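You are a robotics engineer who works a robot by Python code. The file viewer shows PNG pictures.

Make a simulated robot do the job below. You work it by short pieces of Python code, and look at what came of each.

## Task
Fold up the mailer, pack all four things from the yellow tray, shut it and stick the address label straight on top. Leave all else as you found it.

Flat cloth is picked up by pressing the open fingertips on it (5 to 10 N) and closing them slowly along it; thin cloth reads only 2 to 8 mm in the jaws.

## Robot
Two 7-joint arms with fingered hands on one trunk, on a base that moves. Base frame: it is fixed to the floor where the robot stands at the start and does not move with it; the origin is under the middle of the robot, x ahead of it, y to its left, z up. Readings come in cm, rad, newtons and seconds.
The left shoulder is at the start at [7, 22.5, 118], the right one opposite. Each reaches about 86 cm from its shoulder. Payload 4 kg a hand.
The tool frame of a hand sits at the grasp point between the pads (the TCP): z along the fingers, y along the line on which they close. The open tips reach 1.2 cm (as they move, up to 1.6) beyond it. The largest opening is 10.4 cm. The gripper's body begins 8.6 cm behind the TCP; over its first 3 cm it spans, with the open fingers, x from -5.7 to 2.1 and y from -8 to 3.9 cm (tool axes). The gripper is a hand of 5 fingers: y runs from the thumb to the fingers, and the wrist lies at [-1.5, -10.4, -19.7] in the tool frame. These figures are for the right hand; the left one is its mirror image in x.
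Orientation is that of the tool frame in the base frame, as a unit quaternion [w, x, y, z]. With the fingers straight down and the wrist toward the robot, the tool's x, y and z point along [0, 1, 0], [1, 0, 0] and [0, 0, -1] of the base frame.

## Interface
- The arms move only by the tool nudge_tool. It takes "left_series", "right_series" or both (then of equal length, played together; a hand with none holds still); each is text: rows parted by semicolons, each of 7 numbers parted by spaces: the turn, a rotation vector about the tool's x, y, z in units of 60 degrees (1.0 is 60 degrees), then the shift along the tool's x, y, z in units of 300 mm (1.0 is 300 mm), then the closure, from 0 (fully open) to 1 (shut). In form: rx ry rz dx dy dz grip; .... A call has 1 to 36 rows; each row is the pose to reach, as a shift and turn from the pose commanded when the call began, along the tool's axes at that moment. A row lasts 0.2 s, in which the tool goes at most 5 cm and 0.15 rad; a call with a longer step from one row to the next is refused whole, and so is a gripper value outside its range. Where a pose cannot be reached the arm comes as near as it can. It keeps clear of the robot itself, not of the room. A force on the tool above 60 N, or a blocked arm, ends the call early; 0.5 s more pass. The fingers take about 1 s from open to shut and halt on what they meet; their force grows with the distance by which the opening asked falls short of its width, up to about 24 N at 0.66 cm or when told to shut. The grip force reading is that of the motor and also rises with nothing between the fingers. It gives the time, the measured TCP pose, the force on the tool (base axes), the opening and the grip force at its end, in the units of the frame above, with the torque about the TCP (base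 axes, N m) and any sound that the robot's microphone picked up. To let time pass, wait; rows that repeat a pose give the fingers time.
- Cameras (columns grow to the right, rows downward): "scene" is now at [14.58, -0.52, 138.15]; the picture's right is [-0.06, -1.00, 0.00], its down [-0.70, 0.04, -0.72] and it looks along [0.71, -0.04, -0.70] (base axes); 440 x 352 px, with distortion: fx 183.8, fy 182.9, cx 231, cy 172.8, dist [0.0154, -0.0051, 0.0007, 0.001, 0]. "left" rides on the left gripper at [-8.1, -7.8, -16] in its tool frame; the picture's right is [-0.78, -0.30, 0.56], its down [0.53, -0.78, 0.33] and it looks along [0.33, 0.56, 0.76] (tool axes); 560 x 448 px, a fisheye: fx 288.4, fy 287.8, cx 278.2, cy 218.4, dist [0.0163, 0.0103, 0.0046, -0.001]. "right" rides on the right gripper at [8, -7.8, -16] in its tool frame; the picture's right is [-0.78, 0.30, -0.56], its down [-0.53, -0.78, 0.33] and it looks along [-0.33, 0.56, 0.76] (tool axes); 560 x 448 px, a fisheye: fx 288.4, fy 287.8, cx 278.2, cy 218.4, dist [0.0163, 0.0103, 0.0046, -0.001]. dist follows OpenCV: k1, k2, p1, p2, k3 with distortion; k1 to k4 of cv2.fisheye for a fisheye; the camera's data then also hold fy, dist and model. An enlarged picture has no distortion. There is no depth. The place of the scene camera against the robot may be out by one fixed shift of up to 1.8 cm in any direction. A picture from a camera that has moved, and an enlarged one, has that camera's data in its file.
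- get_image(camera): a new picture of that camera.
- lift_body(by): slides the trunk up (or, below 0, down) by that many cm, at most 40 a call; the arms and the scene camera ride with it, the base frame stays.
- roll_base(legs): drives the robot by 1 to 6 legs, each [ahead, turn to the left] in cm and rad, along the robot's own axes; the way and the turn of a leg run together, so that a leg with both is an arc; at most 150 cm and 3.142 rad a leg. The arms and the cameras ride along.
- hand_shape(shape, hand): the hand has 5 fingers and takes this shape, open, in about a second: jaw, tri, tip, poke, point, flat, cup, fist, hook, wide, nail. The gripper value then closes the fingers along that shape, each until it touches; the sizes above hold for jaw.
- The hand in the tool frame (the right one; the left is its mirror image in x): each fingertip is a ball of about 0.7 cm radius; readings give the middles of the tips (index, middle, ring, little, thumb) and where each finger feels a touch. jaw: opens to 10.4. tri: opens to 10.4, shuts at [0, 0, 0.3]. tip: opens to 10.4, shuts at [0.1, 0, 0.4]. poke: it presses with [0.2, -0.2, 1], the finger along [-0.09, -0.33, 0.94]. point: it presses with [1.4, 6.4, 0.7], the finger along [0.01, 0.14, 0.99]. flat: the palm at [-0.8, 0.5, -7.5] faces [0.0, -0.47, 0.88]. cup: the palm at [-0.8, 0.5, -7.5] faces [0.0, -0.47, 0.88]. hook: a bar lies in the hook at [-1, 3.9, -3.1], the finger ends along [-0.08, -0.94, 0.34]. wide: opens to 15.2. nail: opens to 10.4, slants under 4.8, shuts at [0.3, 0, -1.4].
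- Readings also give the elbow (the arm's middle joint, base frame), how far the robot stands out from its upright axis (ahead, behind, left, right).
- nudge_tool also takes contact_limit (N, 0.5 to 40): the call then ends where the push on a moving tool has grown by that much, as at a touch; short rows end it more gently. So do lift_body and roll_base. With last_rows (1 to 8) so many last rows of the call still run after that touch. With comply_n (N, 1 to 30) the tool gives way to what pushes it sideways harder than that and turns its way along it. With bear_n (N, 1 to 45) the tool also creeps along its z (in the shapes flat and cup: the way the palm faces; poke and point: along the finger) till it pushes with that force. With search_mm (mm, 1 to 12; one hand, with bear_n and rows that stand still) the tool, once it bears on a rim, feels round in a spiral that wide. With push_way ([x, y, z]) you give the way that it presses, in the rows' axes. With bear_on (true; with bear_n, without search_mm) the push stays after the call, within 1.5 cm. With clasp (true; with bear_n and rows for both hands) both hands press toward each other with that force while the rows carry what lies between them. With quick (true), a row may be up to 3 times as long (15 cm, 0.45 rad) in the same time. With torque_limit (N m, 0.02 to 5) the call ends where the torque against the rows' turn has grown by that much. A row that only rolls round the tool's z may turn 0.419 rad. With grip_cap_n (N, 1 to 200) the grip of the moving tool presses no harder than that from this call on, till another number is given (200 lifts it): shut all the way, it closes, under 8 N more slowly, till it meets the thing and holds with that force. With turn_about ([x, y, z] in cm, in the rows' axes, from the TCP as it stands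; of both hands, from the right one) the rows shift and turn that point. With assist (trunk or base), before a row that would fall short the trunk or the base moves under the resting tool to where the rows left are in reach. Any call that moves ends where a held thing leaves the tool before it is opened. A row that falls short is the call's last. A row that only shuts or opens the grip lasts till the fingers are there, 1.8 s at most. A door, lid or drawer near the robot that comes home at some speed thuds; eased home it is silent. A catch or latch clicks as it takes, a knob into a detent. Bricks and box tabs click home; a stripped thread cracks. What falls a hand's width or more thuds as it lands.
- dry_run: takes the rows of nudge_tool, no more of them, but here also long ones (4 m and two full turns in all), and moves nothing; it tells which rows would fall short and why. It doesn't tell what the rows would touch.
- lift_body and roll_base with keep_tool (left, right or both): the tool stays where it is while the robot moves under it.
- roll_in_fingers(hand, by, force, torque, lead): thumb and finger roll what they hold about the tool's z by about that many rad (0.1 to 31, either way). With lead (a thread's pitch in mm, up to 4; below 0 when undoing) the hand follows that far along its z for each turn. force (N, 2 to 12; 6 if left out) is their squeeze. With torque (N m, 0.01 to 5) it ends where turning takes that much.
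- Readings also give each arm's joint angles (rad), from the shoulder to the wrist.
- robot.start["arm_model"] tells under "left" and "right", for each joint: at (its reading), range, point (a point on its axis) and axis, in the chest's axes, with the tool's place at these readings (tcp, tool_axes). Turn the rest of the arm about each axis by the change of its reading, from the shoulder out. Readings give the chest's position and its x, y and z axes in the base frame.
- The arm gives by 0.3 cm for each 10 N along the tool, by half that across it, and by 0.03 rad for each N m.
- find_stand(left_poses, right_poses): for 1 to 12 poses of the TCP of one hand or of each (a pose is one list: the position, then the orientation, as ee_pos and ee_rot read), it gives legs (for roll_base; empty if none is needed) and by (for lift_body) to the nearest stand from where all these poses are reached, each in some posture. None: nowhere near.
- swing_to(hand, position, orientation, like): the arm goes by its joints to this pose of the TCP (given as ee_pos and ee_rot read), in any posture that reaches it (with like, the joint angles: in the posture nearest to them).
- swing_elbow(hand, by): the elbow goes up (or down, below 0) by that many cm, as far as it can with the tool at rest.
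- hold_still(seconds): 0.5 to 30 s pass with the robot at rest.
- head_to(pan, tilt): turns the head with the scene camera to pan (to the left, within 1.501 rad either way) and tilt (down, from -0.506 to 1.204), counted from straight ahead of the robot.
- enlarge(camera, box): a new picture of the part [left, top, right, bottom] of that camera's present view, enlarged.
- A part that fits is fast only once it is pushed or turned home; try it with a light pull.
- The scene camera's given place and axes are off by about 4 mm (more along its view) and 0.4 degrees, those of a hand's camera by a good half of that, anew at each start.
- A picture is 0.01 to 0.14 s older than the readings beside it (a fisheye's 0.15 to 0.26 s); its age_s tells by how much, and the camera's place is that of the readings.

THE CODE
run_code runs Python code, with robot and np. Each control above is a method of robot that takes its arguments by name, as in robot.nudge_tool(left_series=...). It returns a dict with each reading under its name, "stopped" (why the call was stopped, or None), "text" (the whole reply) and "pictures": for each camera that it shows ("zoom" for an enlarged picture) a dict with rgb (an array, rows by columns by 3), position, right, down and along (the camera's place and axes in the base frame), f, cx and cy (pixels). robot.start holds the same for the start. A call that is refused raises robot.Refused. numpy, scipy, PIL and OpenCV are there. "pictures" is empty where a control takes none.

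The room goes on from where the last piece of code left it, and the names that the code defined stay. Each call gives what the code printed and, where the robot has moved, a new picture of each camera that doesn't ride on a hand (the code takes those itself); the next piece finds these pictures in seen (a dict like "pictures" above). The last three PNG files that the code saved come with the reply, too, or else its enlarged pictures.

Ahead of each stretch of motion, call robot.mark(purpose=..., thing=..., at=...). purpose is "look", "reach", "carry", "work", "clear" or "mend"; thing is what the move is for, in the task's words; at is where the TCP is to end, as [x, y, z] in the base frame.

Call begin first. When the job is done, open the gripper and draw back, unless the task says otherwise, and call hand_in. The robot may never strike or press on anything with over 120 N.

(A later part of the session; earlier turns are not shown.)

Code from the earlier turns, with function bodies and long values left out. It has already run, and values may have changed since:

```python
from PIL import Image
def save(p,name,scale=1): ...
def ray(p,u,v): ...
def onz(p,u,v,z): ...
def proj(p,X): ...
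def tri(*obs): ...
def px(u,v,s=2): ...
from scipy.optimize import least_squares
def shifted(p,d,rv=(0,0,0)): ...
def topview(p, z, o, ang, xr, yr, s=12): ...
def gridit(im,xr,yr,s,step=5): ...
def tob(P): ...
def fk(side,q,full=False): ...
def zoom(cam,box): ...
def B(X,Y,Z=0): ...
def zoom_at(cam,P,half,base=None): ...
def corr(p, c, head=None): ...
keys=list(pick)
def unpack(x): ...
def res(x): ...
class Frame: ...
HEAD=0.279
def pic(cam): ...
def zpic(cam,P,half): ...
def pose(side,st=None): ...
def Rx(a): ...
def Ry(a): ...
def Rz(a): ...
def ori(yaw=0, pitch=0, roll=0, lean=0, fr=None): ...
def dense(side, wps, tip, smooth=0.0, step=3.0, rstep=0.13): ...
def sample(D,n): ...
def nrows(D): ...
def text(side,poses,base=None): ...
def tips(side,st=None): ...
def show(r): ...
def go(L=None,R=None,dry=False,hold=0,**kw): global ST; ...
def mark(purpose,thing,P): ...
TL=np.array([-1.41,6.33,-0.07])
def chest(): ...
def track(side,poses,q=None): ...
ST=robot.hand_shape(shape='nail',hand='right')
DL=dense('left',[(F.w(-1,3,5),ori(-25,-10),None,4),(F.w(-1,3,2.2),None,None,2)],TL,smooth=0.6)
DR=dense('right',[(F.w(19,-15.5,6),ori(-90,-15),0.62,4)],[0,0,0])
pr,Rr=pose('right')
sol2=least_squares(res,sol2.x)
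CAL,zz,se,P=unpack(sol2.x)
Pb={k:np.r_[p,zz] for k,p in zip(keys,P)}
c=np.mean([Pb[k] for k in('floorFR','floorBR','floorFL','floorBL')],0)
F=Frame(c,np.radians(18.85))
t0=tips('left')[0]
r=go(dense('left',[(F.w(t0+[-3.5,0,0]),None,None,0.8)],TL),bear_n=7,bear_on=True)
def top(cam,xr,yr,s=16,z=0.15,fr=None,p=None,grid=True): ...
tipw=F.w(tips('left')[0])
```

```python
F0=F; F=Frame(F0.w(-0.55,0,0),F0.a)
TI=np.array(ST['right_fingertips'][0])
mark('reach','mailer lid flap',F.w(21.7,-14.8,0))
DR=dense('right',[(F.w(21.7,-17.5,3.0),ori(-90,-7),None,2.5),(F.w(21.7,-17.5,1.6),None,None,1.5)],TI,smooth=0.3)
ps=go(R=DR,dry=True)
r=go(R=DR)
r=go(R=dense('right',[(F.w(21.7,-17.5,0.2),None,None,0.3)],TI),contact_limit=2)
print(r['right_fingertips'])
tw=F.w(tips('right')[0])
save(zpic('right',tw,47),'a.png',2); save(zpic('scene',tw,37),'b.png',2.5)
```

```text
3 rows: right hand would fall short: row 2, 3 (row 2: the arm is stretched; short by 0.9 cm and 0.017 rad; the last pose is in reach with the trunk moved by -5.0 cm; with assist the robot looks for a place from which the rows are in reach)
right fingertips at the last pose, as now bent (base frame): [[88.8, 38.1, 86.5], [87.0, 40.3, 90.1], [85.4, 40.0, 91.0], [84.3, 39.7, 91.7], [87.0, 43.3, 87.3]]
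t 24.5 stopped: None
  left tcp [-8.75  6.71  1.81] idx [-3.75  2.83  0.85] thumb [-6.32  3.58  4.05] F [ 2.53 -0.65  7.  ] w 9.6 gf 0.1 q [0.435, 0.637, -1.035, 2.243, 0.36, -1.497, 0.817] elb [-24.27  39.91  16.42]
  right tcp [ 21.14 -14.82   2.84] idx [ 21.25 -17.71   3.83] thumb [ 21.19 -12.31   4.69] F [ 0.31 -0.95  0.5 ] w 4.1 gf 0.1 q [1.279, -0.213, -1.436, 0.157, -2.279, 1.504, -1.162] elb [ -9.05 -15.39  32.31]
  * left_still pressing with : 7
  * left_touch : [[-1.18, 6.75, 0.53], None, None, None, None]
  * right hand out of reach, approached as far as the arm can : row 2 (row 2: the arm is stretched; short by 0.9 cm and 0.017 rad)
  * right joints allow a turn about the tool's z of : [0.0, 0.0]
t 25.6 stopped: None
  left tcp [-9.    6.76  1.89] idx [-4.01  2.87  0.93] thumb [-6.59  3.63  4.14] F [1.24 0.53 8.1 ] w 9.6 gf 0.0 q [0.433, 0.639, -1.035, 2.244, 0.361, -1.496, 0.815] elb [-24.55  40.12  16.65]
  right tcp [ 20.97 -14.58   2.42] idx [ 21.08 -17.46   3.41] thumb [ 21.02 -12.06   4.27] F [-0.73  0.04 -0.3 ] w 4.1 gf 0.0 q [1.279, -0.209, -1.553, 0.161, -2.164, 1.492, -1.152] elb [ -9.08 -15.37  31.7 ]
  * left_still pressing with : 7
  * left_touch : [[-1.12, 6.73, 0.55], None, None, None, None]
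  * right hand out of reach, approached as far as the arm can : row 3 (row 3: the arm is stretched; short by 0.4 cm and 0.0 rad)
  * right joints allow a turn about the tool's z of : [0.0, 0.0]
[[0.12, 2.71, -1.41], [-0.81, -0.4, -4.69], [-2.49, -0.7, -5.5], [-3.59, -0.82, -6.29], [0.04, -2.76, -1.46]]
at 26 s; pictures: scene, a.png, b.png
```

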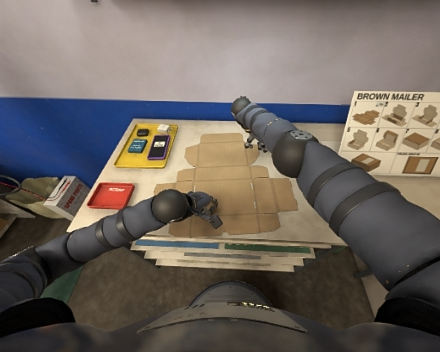

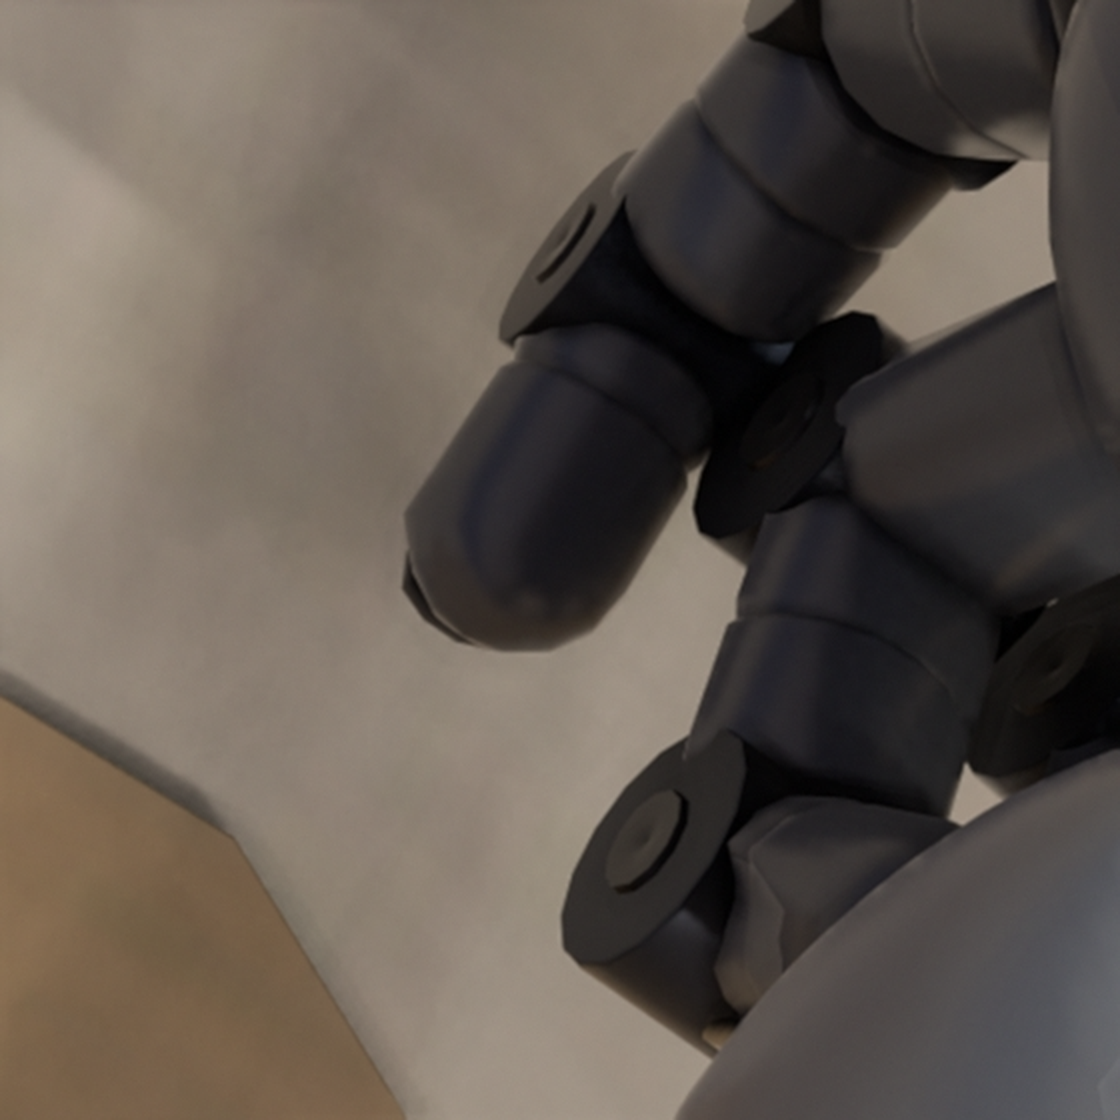

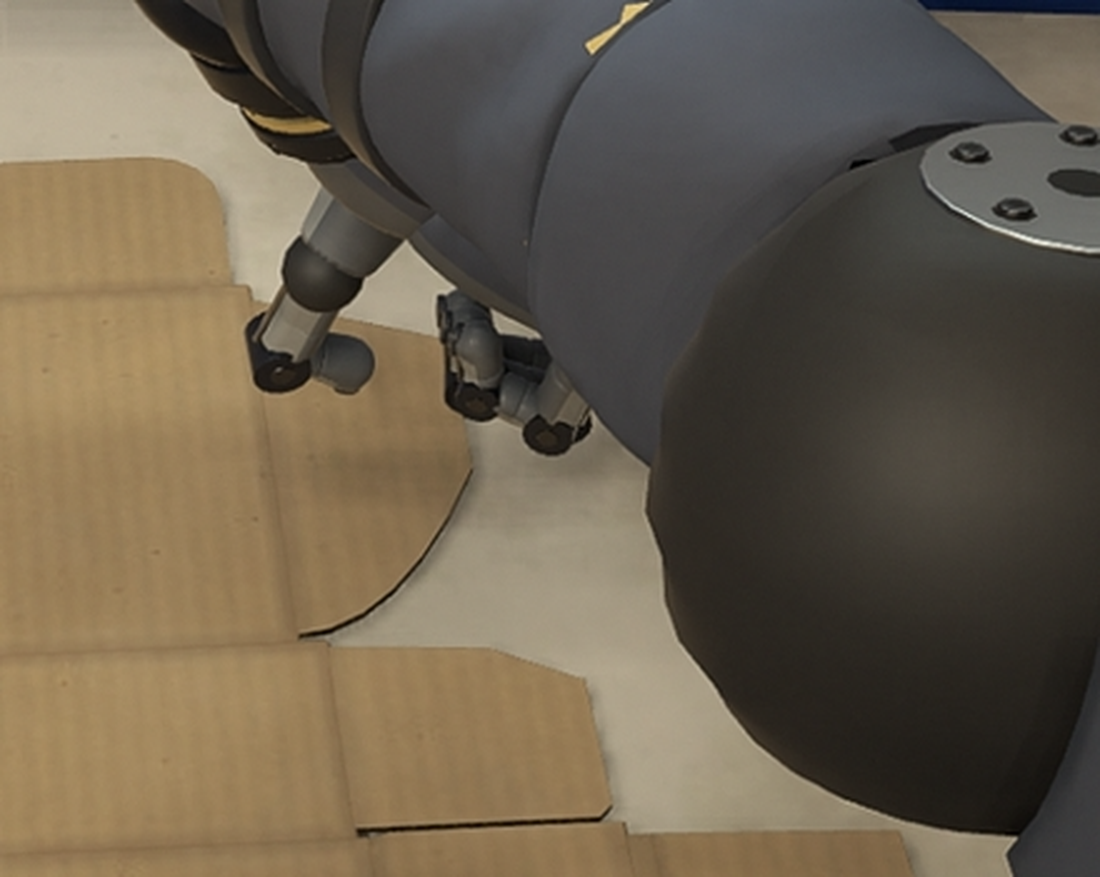

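```python
_go=go
def go(L=None,R=None,dry=False,hold=0,force=False,**kw):
    Ds={s:D for s,D in(('left',L),('right',R)) if D is not None}
    n=max(nrows(D) for D in Ds.values())
    ps={s:sample(D,n) for s,D in Ds.items()}
    idx=np.unique(np.linspace(0,n-1,min(n,36)).round().astype(int))
    t=robot.dry_run(**{s+'_series':text(s,[ps[s][i] for i in idx]) for s in ps})['text']
    ok='every row is in reach' in t
    if dry or not ok:
        print(n,'rows:',t.split('\n')[0])
        for s in ps:
            tr=track(s,ps[s]); print('  end',s,'q',tr[-1][0],'elb',tr[-1][3],'wr',tr[-1][4],'maxerr',max(a[1] for a in tr))
    if dry: return ps
    if not ok and not force: raise RuntimeError('not in reach')
    return _go(L,R,hold=hold,**kw)
mark('reach','mailer lid flap',F.w(21.2,-14.8,0))
ST=robot.lift_body(by=-8,keep_tool='both'); show(ST)
r=go(R=dense('right',[(F.w(21.2,-17.5,1.8),ori(-85,-7),None,1.0)],TI))
r=go(R=dense('right',[(F.w(21.2,-17.5,0.2),None,None,0.3)],TI),contact_limit=2)
print(r['right_fingertips'])
tw=F.w(tips('right')[0])
save(zpic('right',tw,47),'a.png',2); save(zpic('scene',tw,37),'b.png',2.5)
```

```text
t 27.6 stopped: None
  left tcp [-8.92  6.91  1.85] idx [-3.94  3.01  0.88] thumb [-6.51  3.76  4.09] F [ 0.03 -0.22  7.3 ] w 9.6 gf 0.0 q [0.562, 0.599, -0.942, 2.375, 0.527, -1.731, 0.838] elb [-20.79  38.91   9.98]
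  right tcp [ 21.   -14.99   2.55] idx [ 21.11 -17.87   3.55] thumb [ 21.05 -12.47   4.4 ] F [0.19 0.57 0.  ] w 4.1 gf 0.1 q [1.389, -0.019, -1.506, 0.572, -2.152, 1.717, -1.031] elb [ -7.49 -21.58  27.17]
  * left_still pressing with : 7
  * left_touch : [[-1.16, 6.76, 0.46], None, None, None, None]
t 28.5 stopped: None
  left tcp [-8.92  6.86  1.83] idx [-3.93  2.97  0.87] thumb [-6.5   3.72  4.08] F [-0.57  0.19  8.1 ] w 9.6 gf 0.0 q [0.56, 0.599, -0.944, 2.375, 0.524, -1.73, 0.84] elb [-21.08  38.94  10.03]
  right tcp [ 20.79 -14.62   0.72] idx [ 21.15 -17.46   1.79] thumb [ 20.59 -12.07   2.51] F [-0.32 -0.31 -0.2 ] w 4.1 gf 0.1 q [1.36, 0.003, -1.539, 0.644, -2.178, 1.677, -1.051] elb [ -7.94 -22.47  26.38]
  * left_still pressing with : 7
  * left_touch : [[-1.23, 6.78, 0.44], None, None, None, None]
  * right joints allow a turn about the tool's z of : [0.175, -1.92]
t 30.2 stopped: stopped in row 6 (right hand): the force on the tool changed by as much as was asked; the commanded pose now lies on the row's line, as far along as the tool got
  left tcp [-8.93  6.88  1.86] idx [-3.94  2.98  0.9 ] thumb [-6.51  3.74  4.11] F [-0.03  0.22  7.8 ] w 0.02 gf 0.1 q [0.562, 0.597, -0.944, 2.374, 0.527, -1.733, 0.84] elb [-20.92  38.62   9.74]
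  right tcp [ 20.94 -14.49  -0.39] idx [ 21.41 -17.3    0.7 ] thumb [ 20.75 -11.94   1.4 ] F [-0.03 -0.09  1.5 ] w 4.04 gf 0.1 q [1.346, -0.01, -1.546, 0.611, -2.182, 1.655, -1.058] elb [ -7.82 -21.91  25.87]
  * left_still pressing with : 7
  * left_touch : [[-1.22, 6.8, 0.46], None, None, None, None]
  * right_touch : [[0.54, 2.36, -0.53], None, None, None, None]
  * right joints allow a turn about the tool's z of : [0.175, -1.92]
  * stopped in row 6 (right hand) : the force on the tool changed by as much as was asked; the commanded pose now lies on the row's line, as far along as the tool got
[[0.22, 2.68, -1.43], [-0.81, -0.4, -4.69], [-2.49, -0.7, -5.5], [-3.59, -0.82, -6.29], [0.04, -2.76, -1.46]]
at 30 s; pictures: scene, a.png, b.png
```

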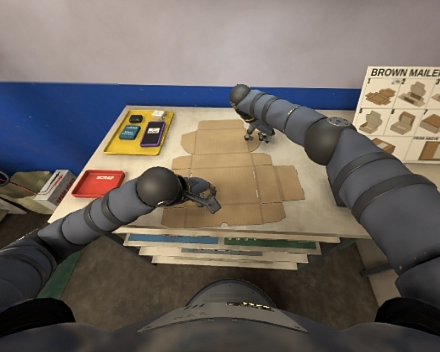

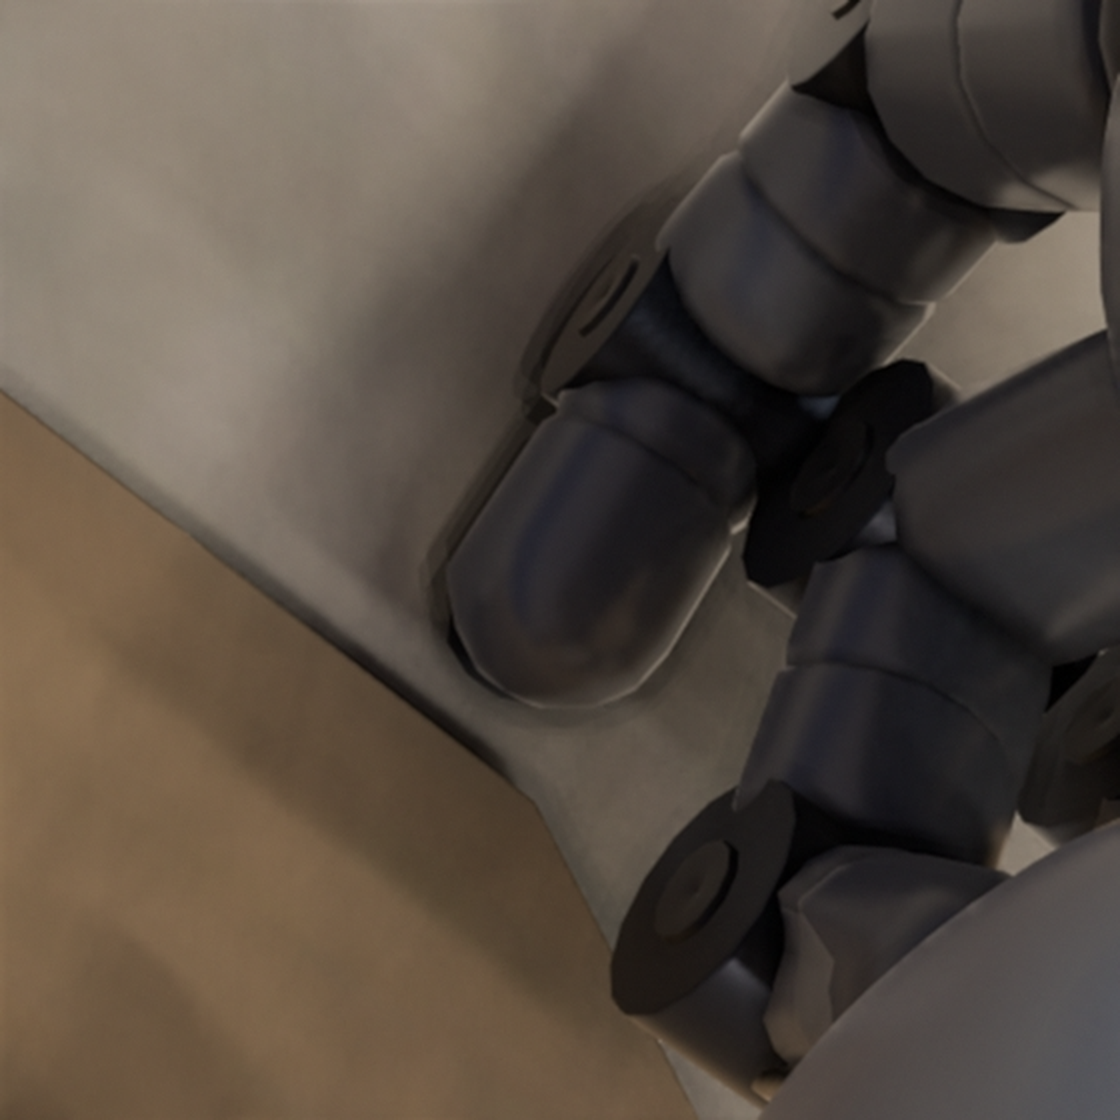

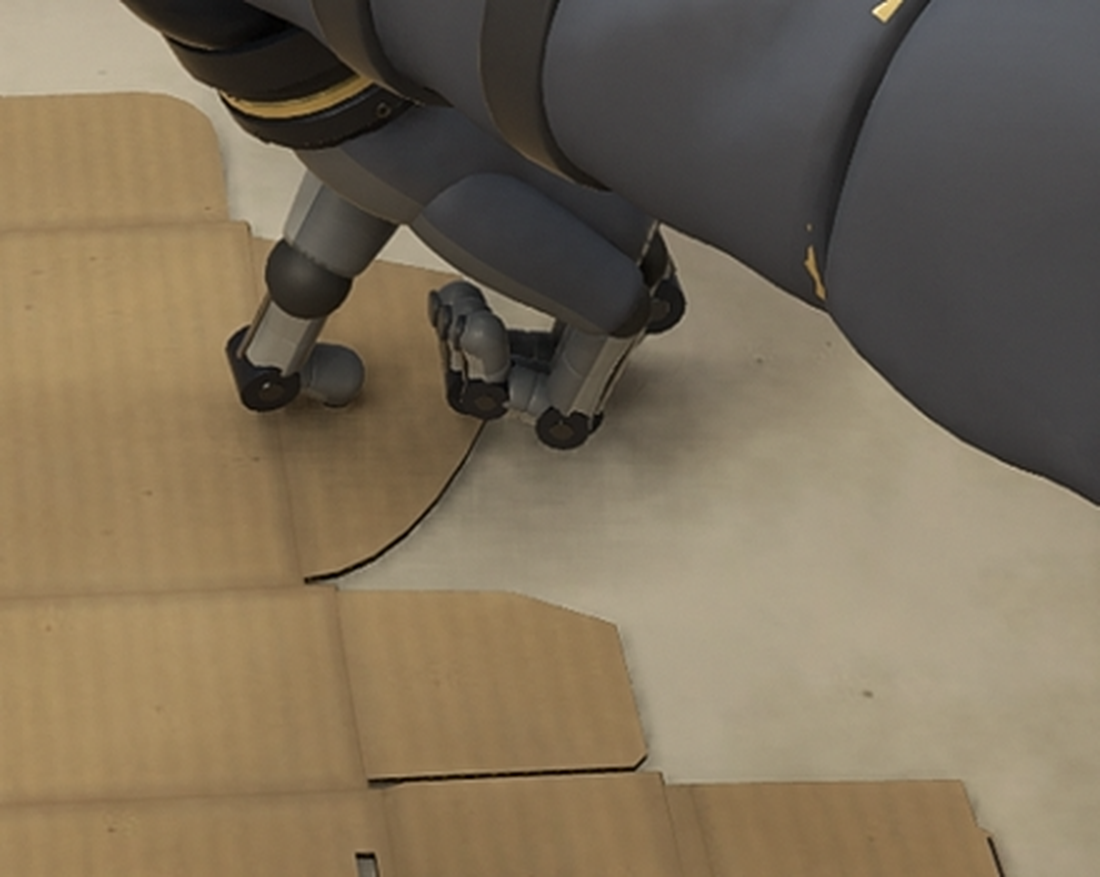

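```python
mark('work','mailer back wall and lid',F.w(21,-13.3,0))
t0=tips('right')[0]; TI=np.array(ST['right_fingertips'][0])
r=go(R=dense('right',[(F.w(t0+[0,1.25,0]),None,None,0.2)],TI),bear_n=3)
print(r['right_fingertips'])
tw=F.w(tips('right')[0])
save(zpic('right',tw,47),'a.png',2); save(zpic('scene',tw,37),'b.png',2.5)
```

```text
t 32.3 stopped: None
  left tcp [-8.98  6.84  1.91] idx [-3.96  3.1   0.88] thumb [-6.56  3.69  4.14] F [-1.16  0.93  6.2 ] w 0.02 gf 0.1 q [0.562, 0.599, -0.944, 2.377, 0.527, -1.735, 0.84] elb [-20.98  38.59  10.09]
  right tcp [ 20.95 -13.43  -0.34] idx [ 21.26 -16.37   0.63] thumb [ 20.75 -10.87   1.44] F [ 1.33 -3.52  2.7 ] w 4.17 gf 0.1 q [1.349, -0.049, -1.55, 0.567, -2.182, 1.653, -1.059] elb [ -8.04 -20.7   25.9 ]
  * left_still pressing with : 7
  * left_touch : [[-1.24, 6.81, 0.57], None, None, None, None]
  * right_touch : [[0.2, 2.4, -0.83], None, None, None, None]
  * right joints allow a turn about the tool's z of : [0.0, -1.92]
[[0.06, 2.82, -1.32], [-0.81, -0.4, -4.69], [-2.49, -0.7, -5.5], [-3.59, -0.82, -6.29], [0.04, -2.76, -1.46]]
at 32 s; pictures: scene, a.png, b.png
```

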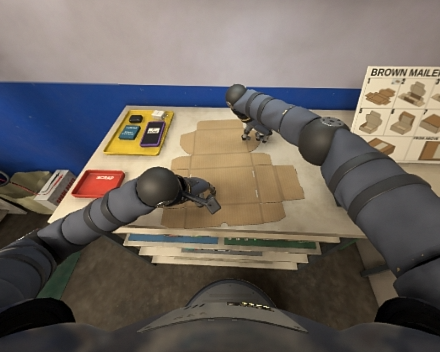

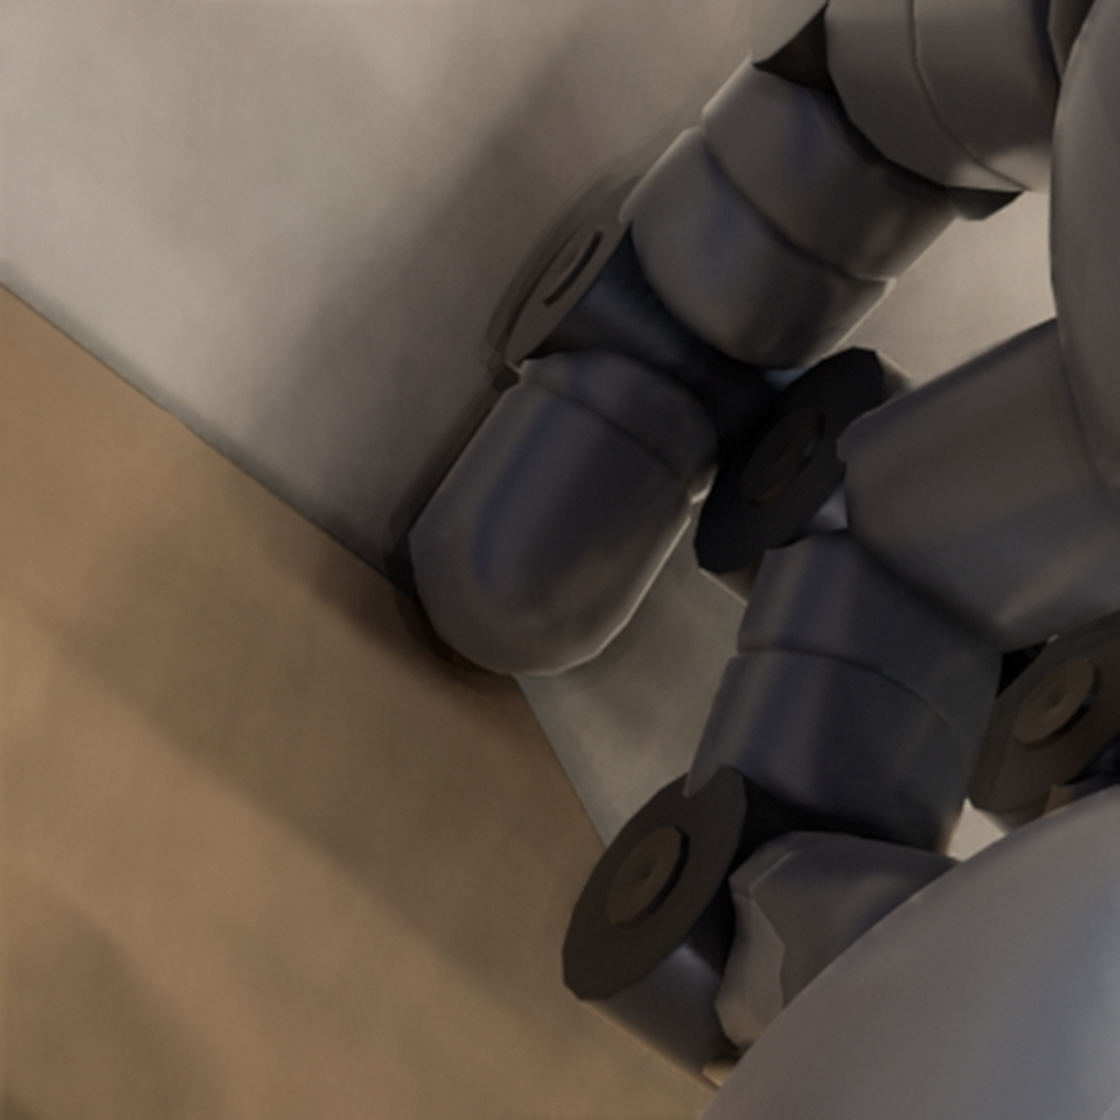

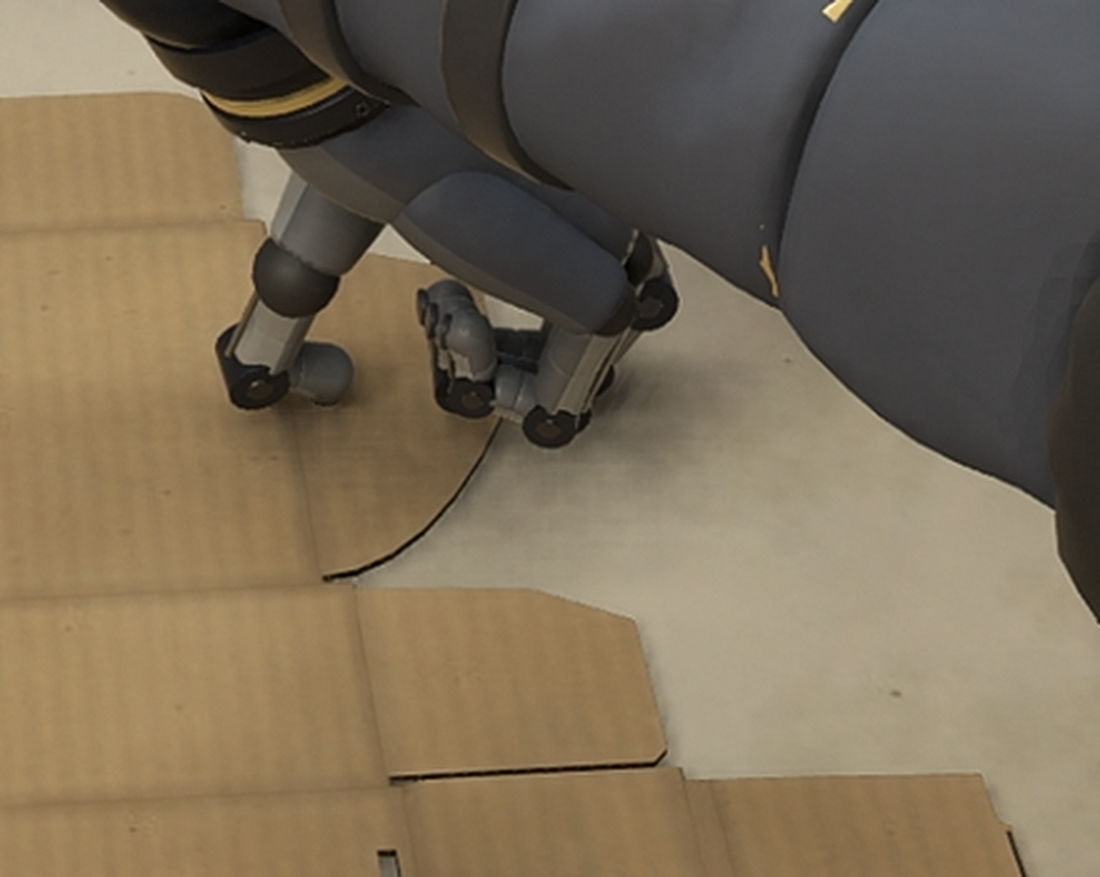

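```python
t0=tips('right')[0]; TI=np.array(ST['right_fingertips'][0])
r=go(R=dense('right',[(F.w(t0+[0,0.1,0.6]),None,None,0.3),(F.w(t0+[-0.1,0.35,1.8]),None,None,0.5)],TI))
print(r['right_fingertips'])
tw=F.w(tips('right')[0])
save(zpic('right',tw,70),'a.png',2); save(zpic('scene',F.w(15,-8,0),50),'b.png',2.5)
```

```text
t 34.0 stopped: None
  left tcp [-9.04  6.86  1.97] idx [-4.1   3.01  0.97] thumb [-6.62  3.71  4.2 ] F [-1.07  0.58  6.6 ] w 9.6 gf 0.1 q [0.562, 0.599, -0.942, 2.375, 0.529, -1.733, 0.838] elb [-20.93  38.76   9.82]
  right tcp [ 20.75 -12.85   1.47] idx [ 21.24 -15.68   2.53] thumb [ 20.56 -10.3    3.25] F [-0.19 -0.57 -0.8 ] w 4.06 gf 0.0 q [1.374, -0.038, -1.541, 0.611, -2.168, 1.689, -1.049] elb [ -7.68 -20.88  26.57]
  * left_still pressing with : 7
  * left_touch : [[-1.25, 6.79, 0.52], None, None, None, None]
  * right joints allow a turn about the tool's z of : [0.0, -1.92]
[[0.24, 2.71, -1.4], [-0.81, -0.4, -4.69], [-2.49, -0.7, -5.5], [-3.59, -0.82, -6.29], [0.04, -2.76, -1.46]]
at 34 s; pictures: scene, a.png, b.png
```

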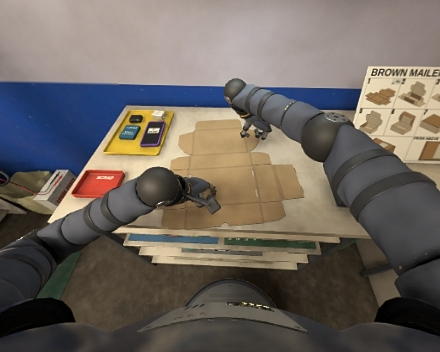

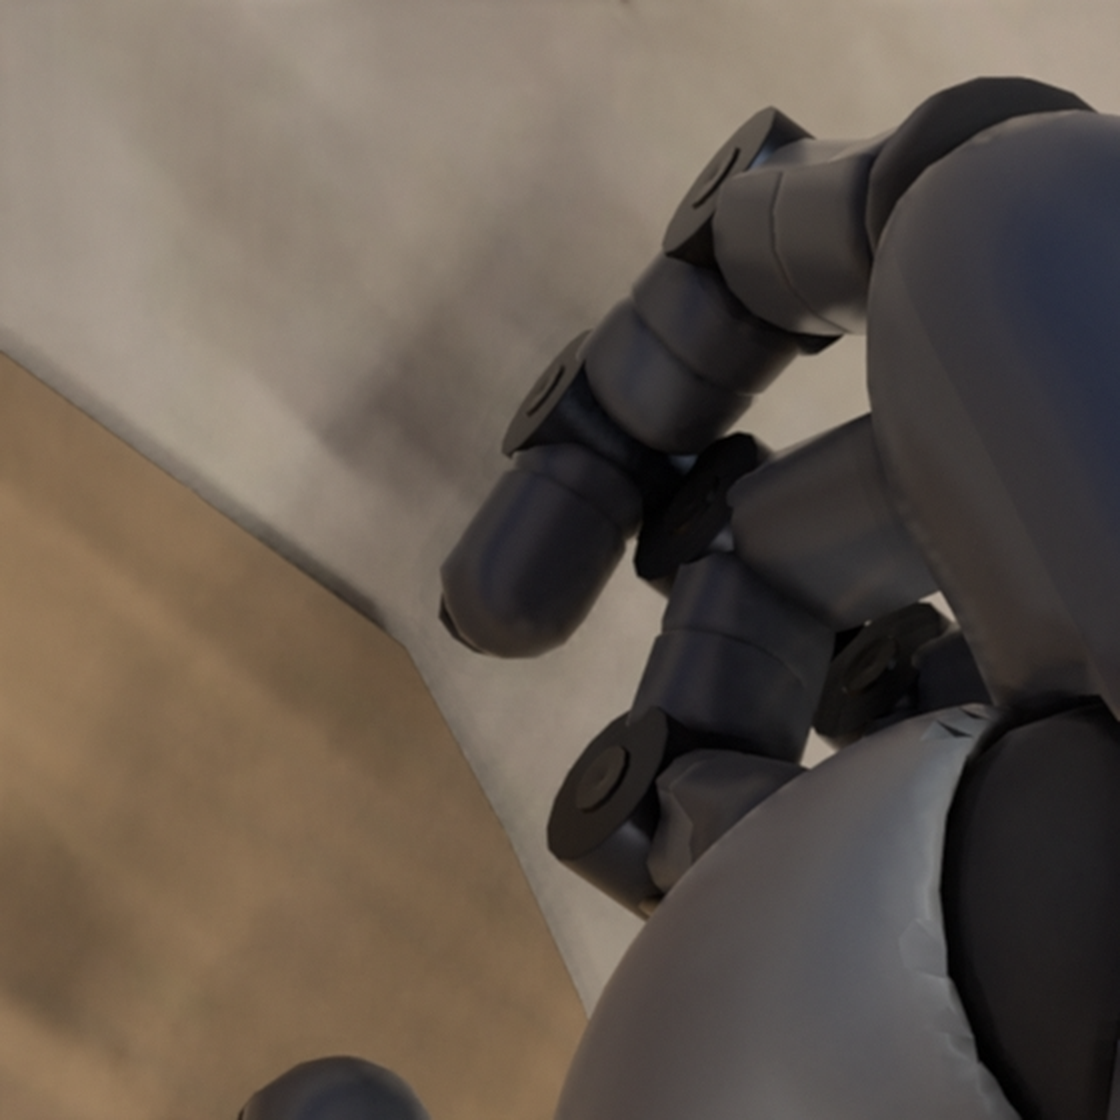

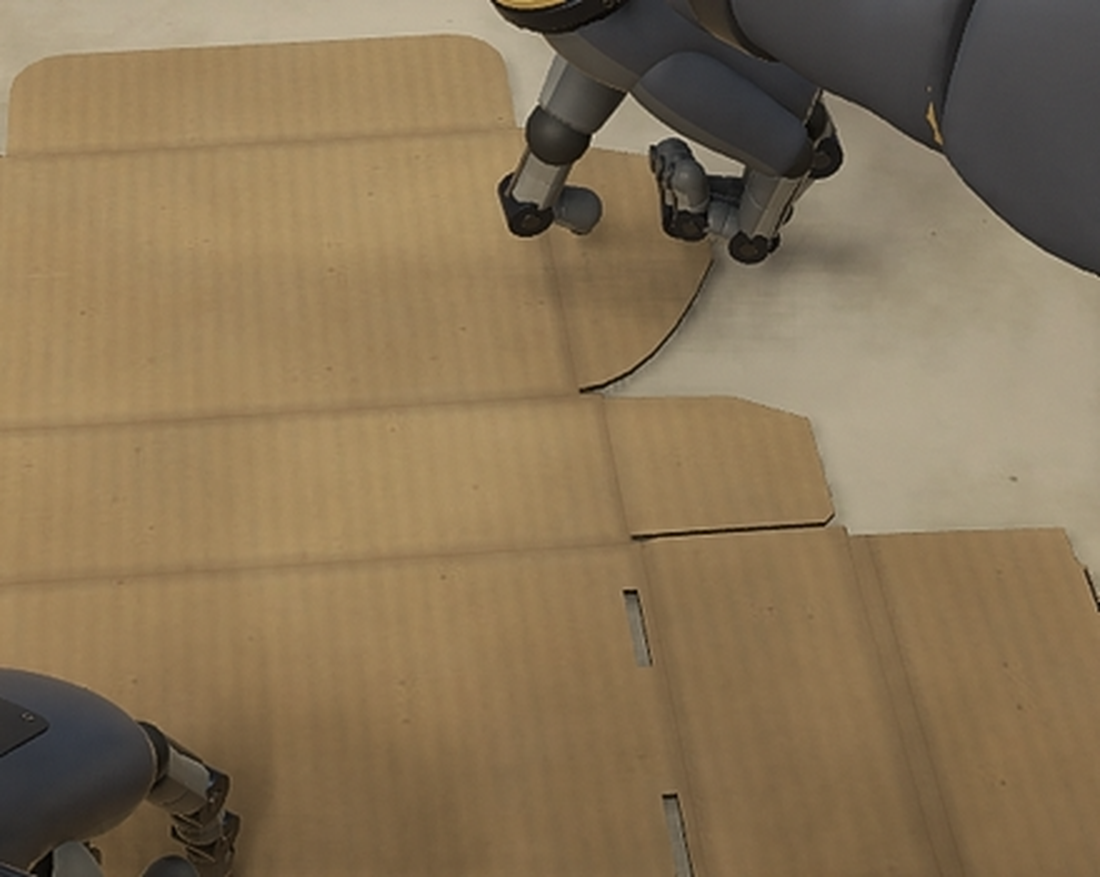

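```python
top('scene',(-22,36),(-30,30),18).save('a.png')
top('right',(8,32),(-24,0),40).save('b.png')
top('left',(-20,12),(-26,26),22).save('c.png')
```

```text
at 34 s; pictures: a.png, b.png, c.png
```

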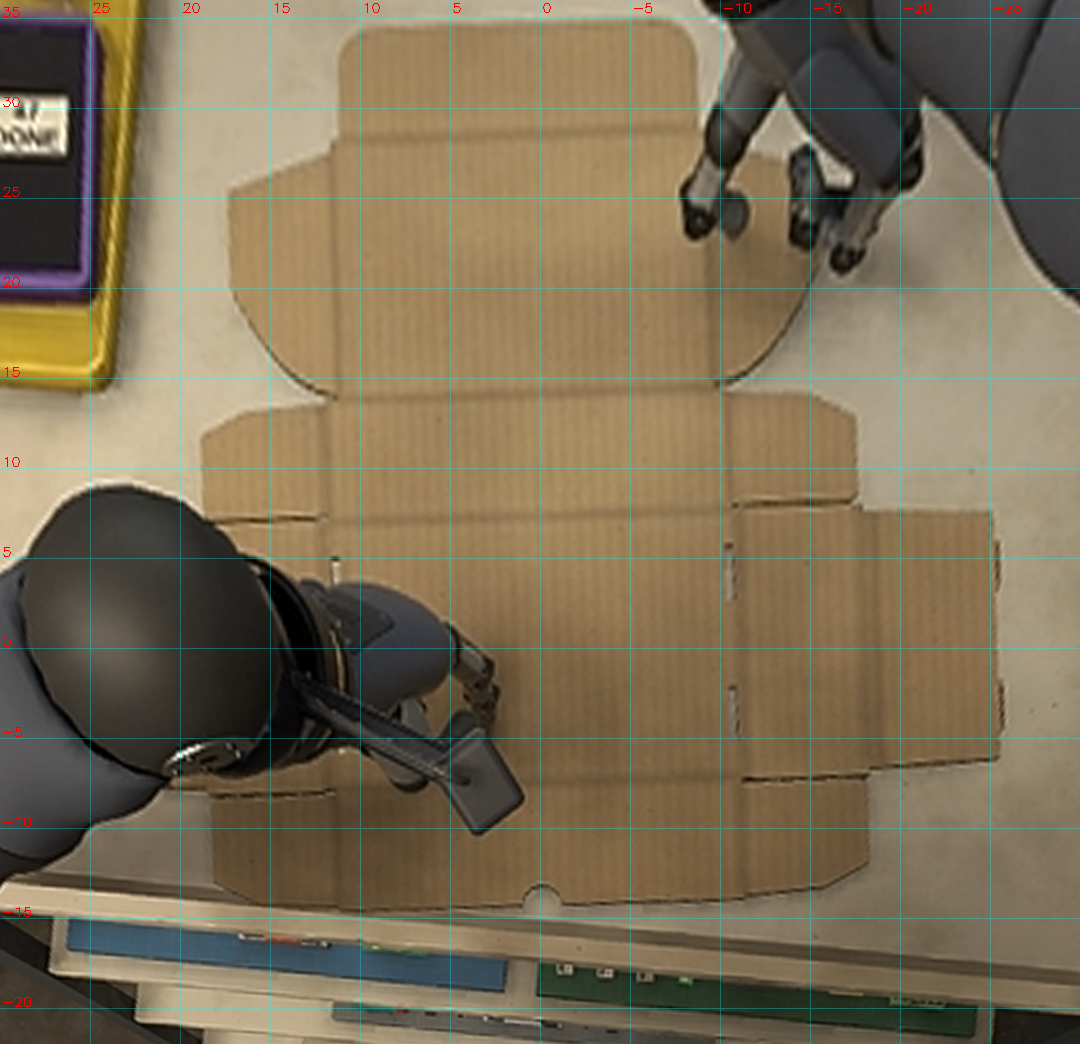

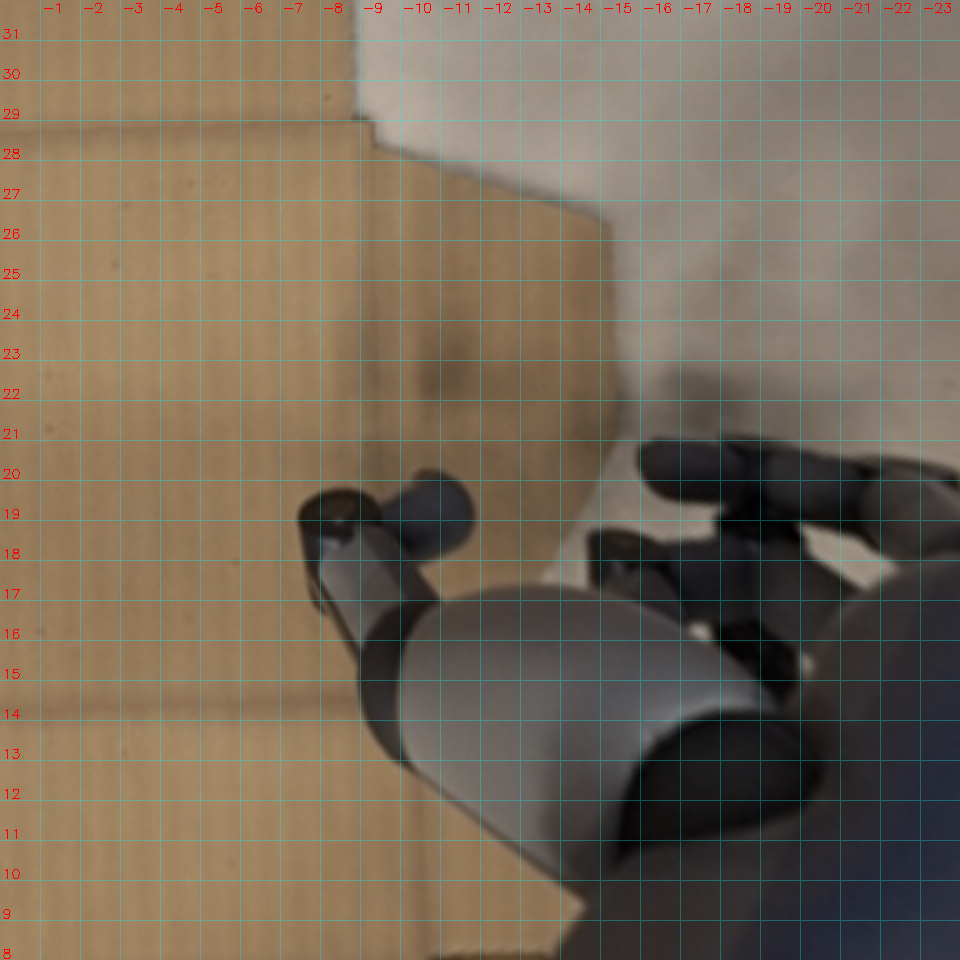

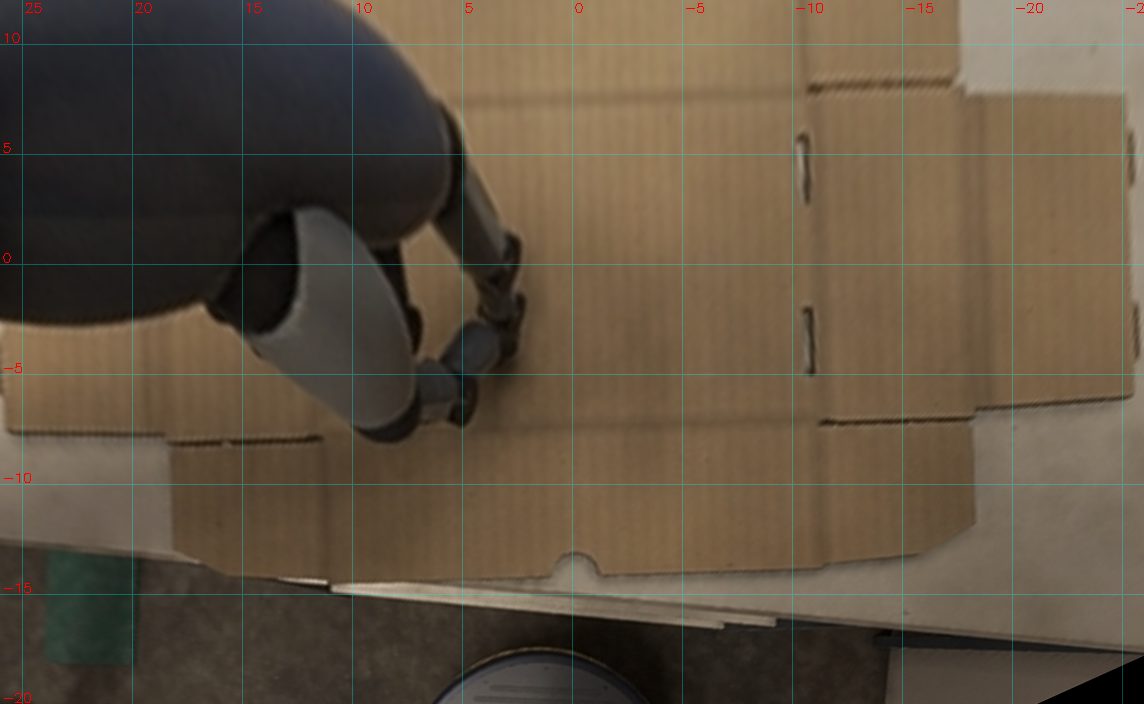

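```python
F=Frame(F.w(0,0.35,0),F.a+np.radians(1.7))
print(tips('right')[0],tips('left')[0])
mark('mend','mailer lid flap',F.w(21.8,-14.5,0))
r=go(dense('left',[(None,None,None,1)],TL),bear_n=12,bear_on=True,hold=1)
TI=np.array(ST['right_fingertips'][0])
r=go(R=dense('right',[(F.w(21.7,-17.1,1.9),ori(-89,-7),None,1.0),(F.w(21.7,-17.2,1.0),None,None,0.7)],TI))
r=go(R=dense('right',[(F.w(21.7,-17.15,0.72),None,None,0.3),(F.w(21.7,-16.3,0.72),None,None,0.2)],TI),bear_n=3)
print(r['right_fingertips'])
t0=tips('right')[0]; TI=np.array(ST['right_fingertips'][0])
tw=F.w(t0); save(zpic('right',tw,47),'a.png',2)
```

```text
[ 20.76 -16.65   2.53] [-4.02  2.78  0.97]
t 34.9 stopped: None
  left tcp [-8.85  6.72  1.93] idx [-4.07  2.71  0.96] thumb [-6.54  3.52  4.21] F [-2.26  2.24 11.3 ] w 0.0 gf 0.1 q [0.555, 0.604, -0.944, 2.379, 0.517, -1.721, 0.838] elb [-20.24  39.03  10.24]
  right tcp [ 20.32 -13.8    1.47] idx [ 20.72 -16.64   2.53] thumb [ 20.2  -11.24   3.25] F [-0.53 -0.55 -0.9 ] w 4.06 gf 0.1 q [1.374, -0.04, -1.541, 0.609, -2.168, 1.689, -1.049] elb [ -8.31 -20.99  26.57]
  * left_mean force : [-1.84, 1.12, 10.17]
  * left_still pressing with : 12
  * left_touch : [[-1.22, 6.76, 0.58], None, None, None, None]
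  * right_mean force : [0.35, 0.24, -0.02]
  * left joints allow a turn about the tool's z of : [4.189, -0.349]
t 36.9 stopped: None
  left tcp [-8.88  6.77  1.84] idx [-4.09  2.76  0.89] thumb [-6.58  3.57  4.13] F [-3.23  3.35 12.8 ] w 0.0 gf 0.1 q [0.552, 0.606, -0.946, 2.382, 0.51, -1.716, 0.84] elb [-20.76  39.2    9.94]
  right tcp [ 21.45 -14.19  -0.23] idx [ 21.75 -17.05   0.82] thumb [ 21.43 -11.64   1.57] F [ 0.66  0.61 -0.2 ] w 4.06 gf 0.0 q [1.356, -0.171, -1.55, 0.305, -2.169, 1.593, -1.148] elb [ -8.84 -16.67  26.21]
  * left_still pressing with : 12
  * left_touch : [[-1.29, 6.82, 0.51], None, None, None, None]
  * right joints allow a turn about the tool's z of : [0.0, -1.92]
t 38.6 stopped: None
  left tcp [-8.85  6.64  1.76] idx [-3.94  2.55  0.92] thumb [-6.54  3.45  4.05] F [-0.09  2.6  11.6 ] w 9.61 gf 0.0 q [0.552, 0.606, -0.946, 2.379, 0.51, -1.717, 0.84] elb [-20.49  39.02  10.07]
  right tcp [ 21.36 -13.99  -0.36] idx [ 21.47 -16.93   0.79] thumb [ 21.35 -11.41   1.41] F [ 0.09 -3.45  5.  ] w 4.17 gf 0.0 q [1.356, -0.253, -1.553, 0.154, -2.171, 1.56, -1.204] elb [ -9.54 -14.    26.06]
  * left_still pressing with : 12
  * left_touch : [[-1.26, 6.9, 0.43], None, None, None, None]
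  * right_touch : [[0.33, 2.43, -0.77], None, None, None, None]
  * right joints allow a turn about the tool's z of : [0.0, 0.0]
[[0.06, 2.79, -1.48], [-0.81, -0.4, -4.69], [-2.49, -0.7, -5.5], [-3.59, -0.82, -6.29], [0.04, -2.76, -1.46]]
at 39 s; pictures: scene, a.png
```

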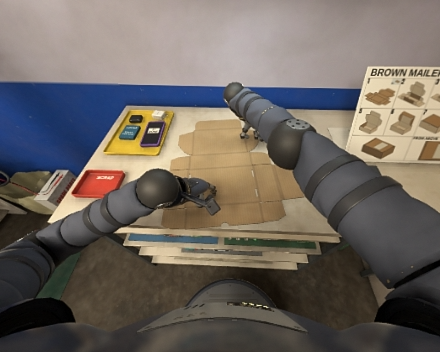

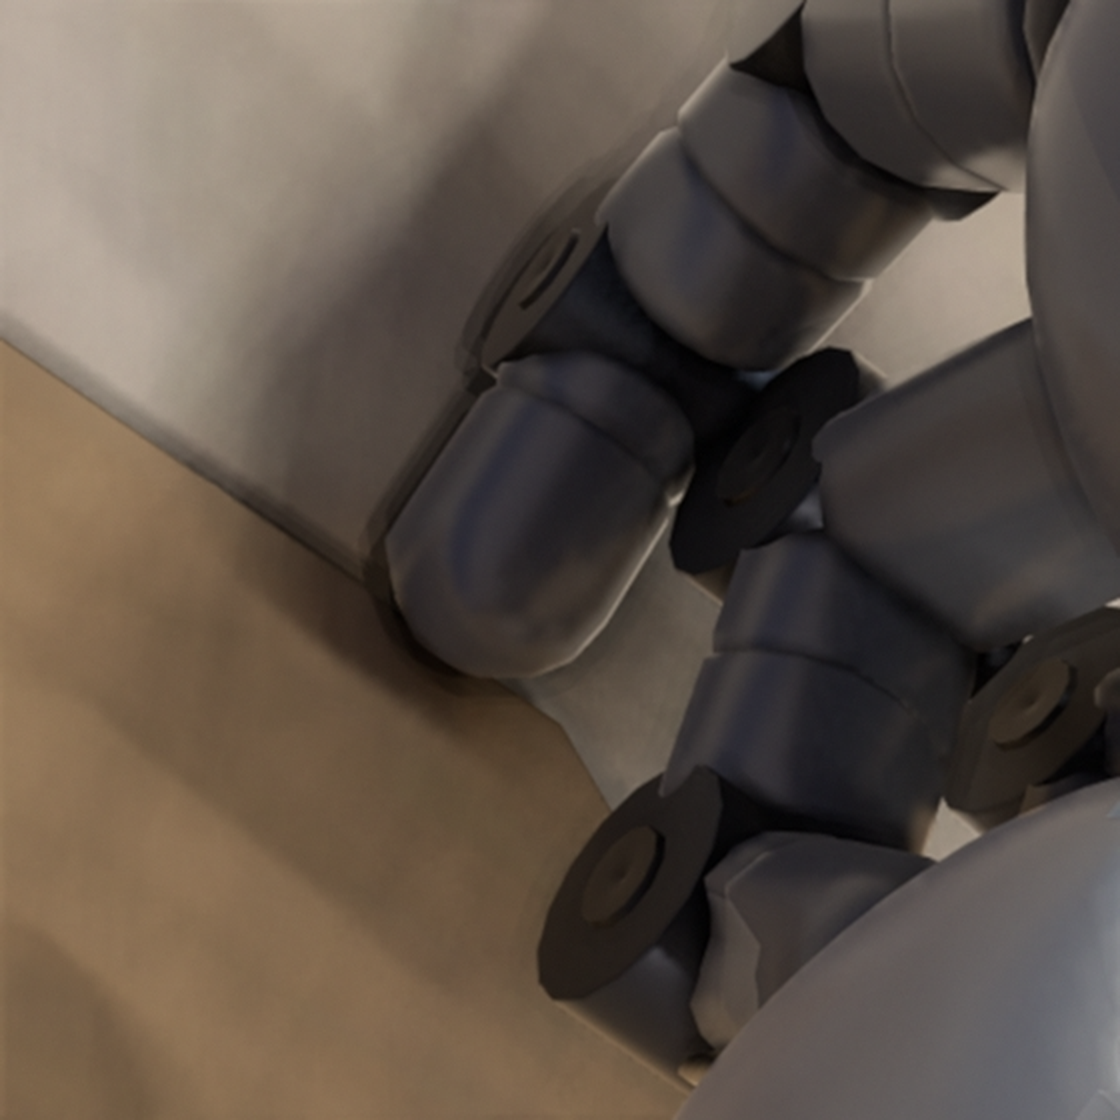

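```python
mark('work','mailer back wall and lid',F.w(21.2,-13.6,0.5))
r=go(R=dense('right',[(F.w(t0+[-0.15,0.35,0.9]),None,None,0.25)],TI),hold=2)
print(r['right_fingertips'])
tw=F.w(tips('right')[0]); save(zpic('right',tw,70),'a.png',2); save(zpic('scene',F.w(15,-8,0),50),'b.png',2.5)
```

```text
t 40.5 stopped: None
  left tcp [-8.8   6.65  1.78] idx [-3.75  2.62  0.88] thumb [-6.49  3.46  4.07] F [-2.33  2.05 12.8 ] w 0.0 gf 0.0 q [0.557, 0.604, -0.942, 2.382, 0.515, -1.723, 0.841] elb [-20.02  39.06  10.04]
  right tcp [ 21.17 -13.16   0.28] idx [ 21.26 -15.98   1.35] thumb [ 21.16 -10.6    2.07] F [-0.04  0.76 -0.1 ] w 4.06 gf 0.1 q [1.374, -0.204, -1.581, 0.278, -2.133, 1.609, -1.15] elb [ -9.32 -15.7   26.84]
  * left_mean force : [-2.5, 1.58, 11.79]
  * left_still pressing with : 12
  * left_touch : [[-1.31, 6.97, 0.54], None, None, None, None]
  * right_mean force : [-0.31, 0.27, -0.14]
  * right joints allow a turn about the tool's z of : [0.0, -1.92]
[[0.03, 2.67, -1.41], [-0.81, -0.4, -4.69], [-2.49, -0.7, -5.5], [-3.59, -0.82, -6.29], [0.04, -2.76, -1.46]]
at 41 s; pictures: scene, a.png, b.png
```

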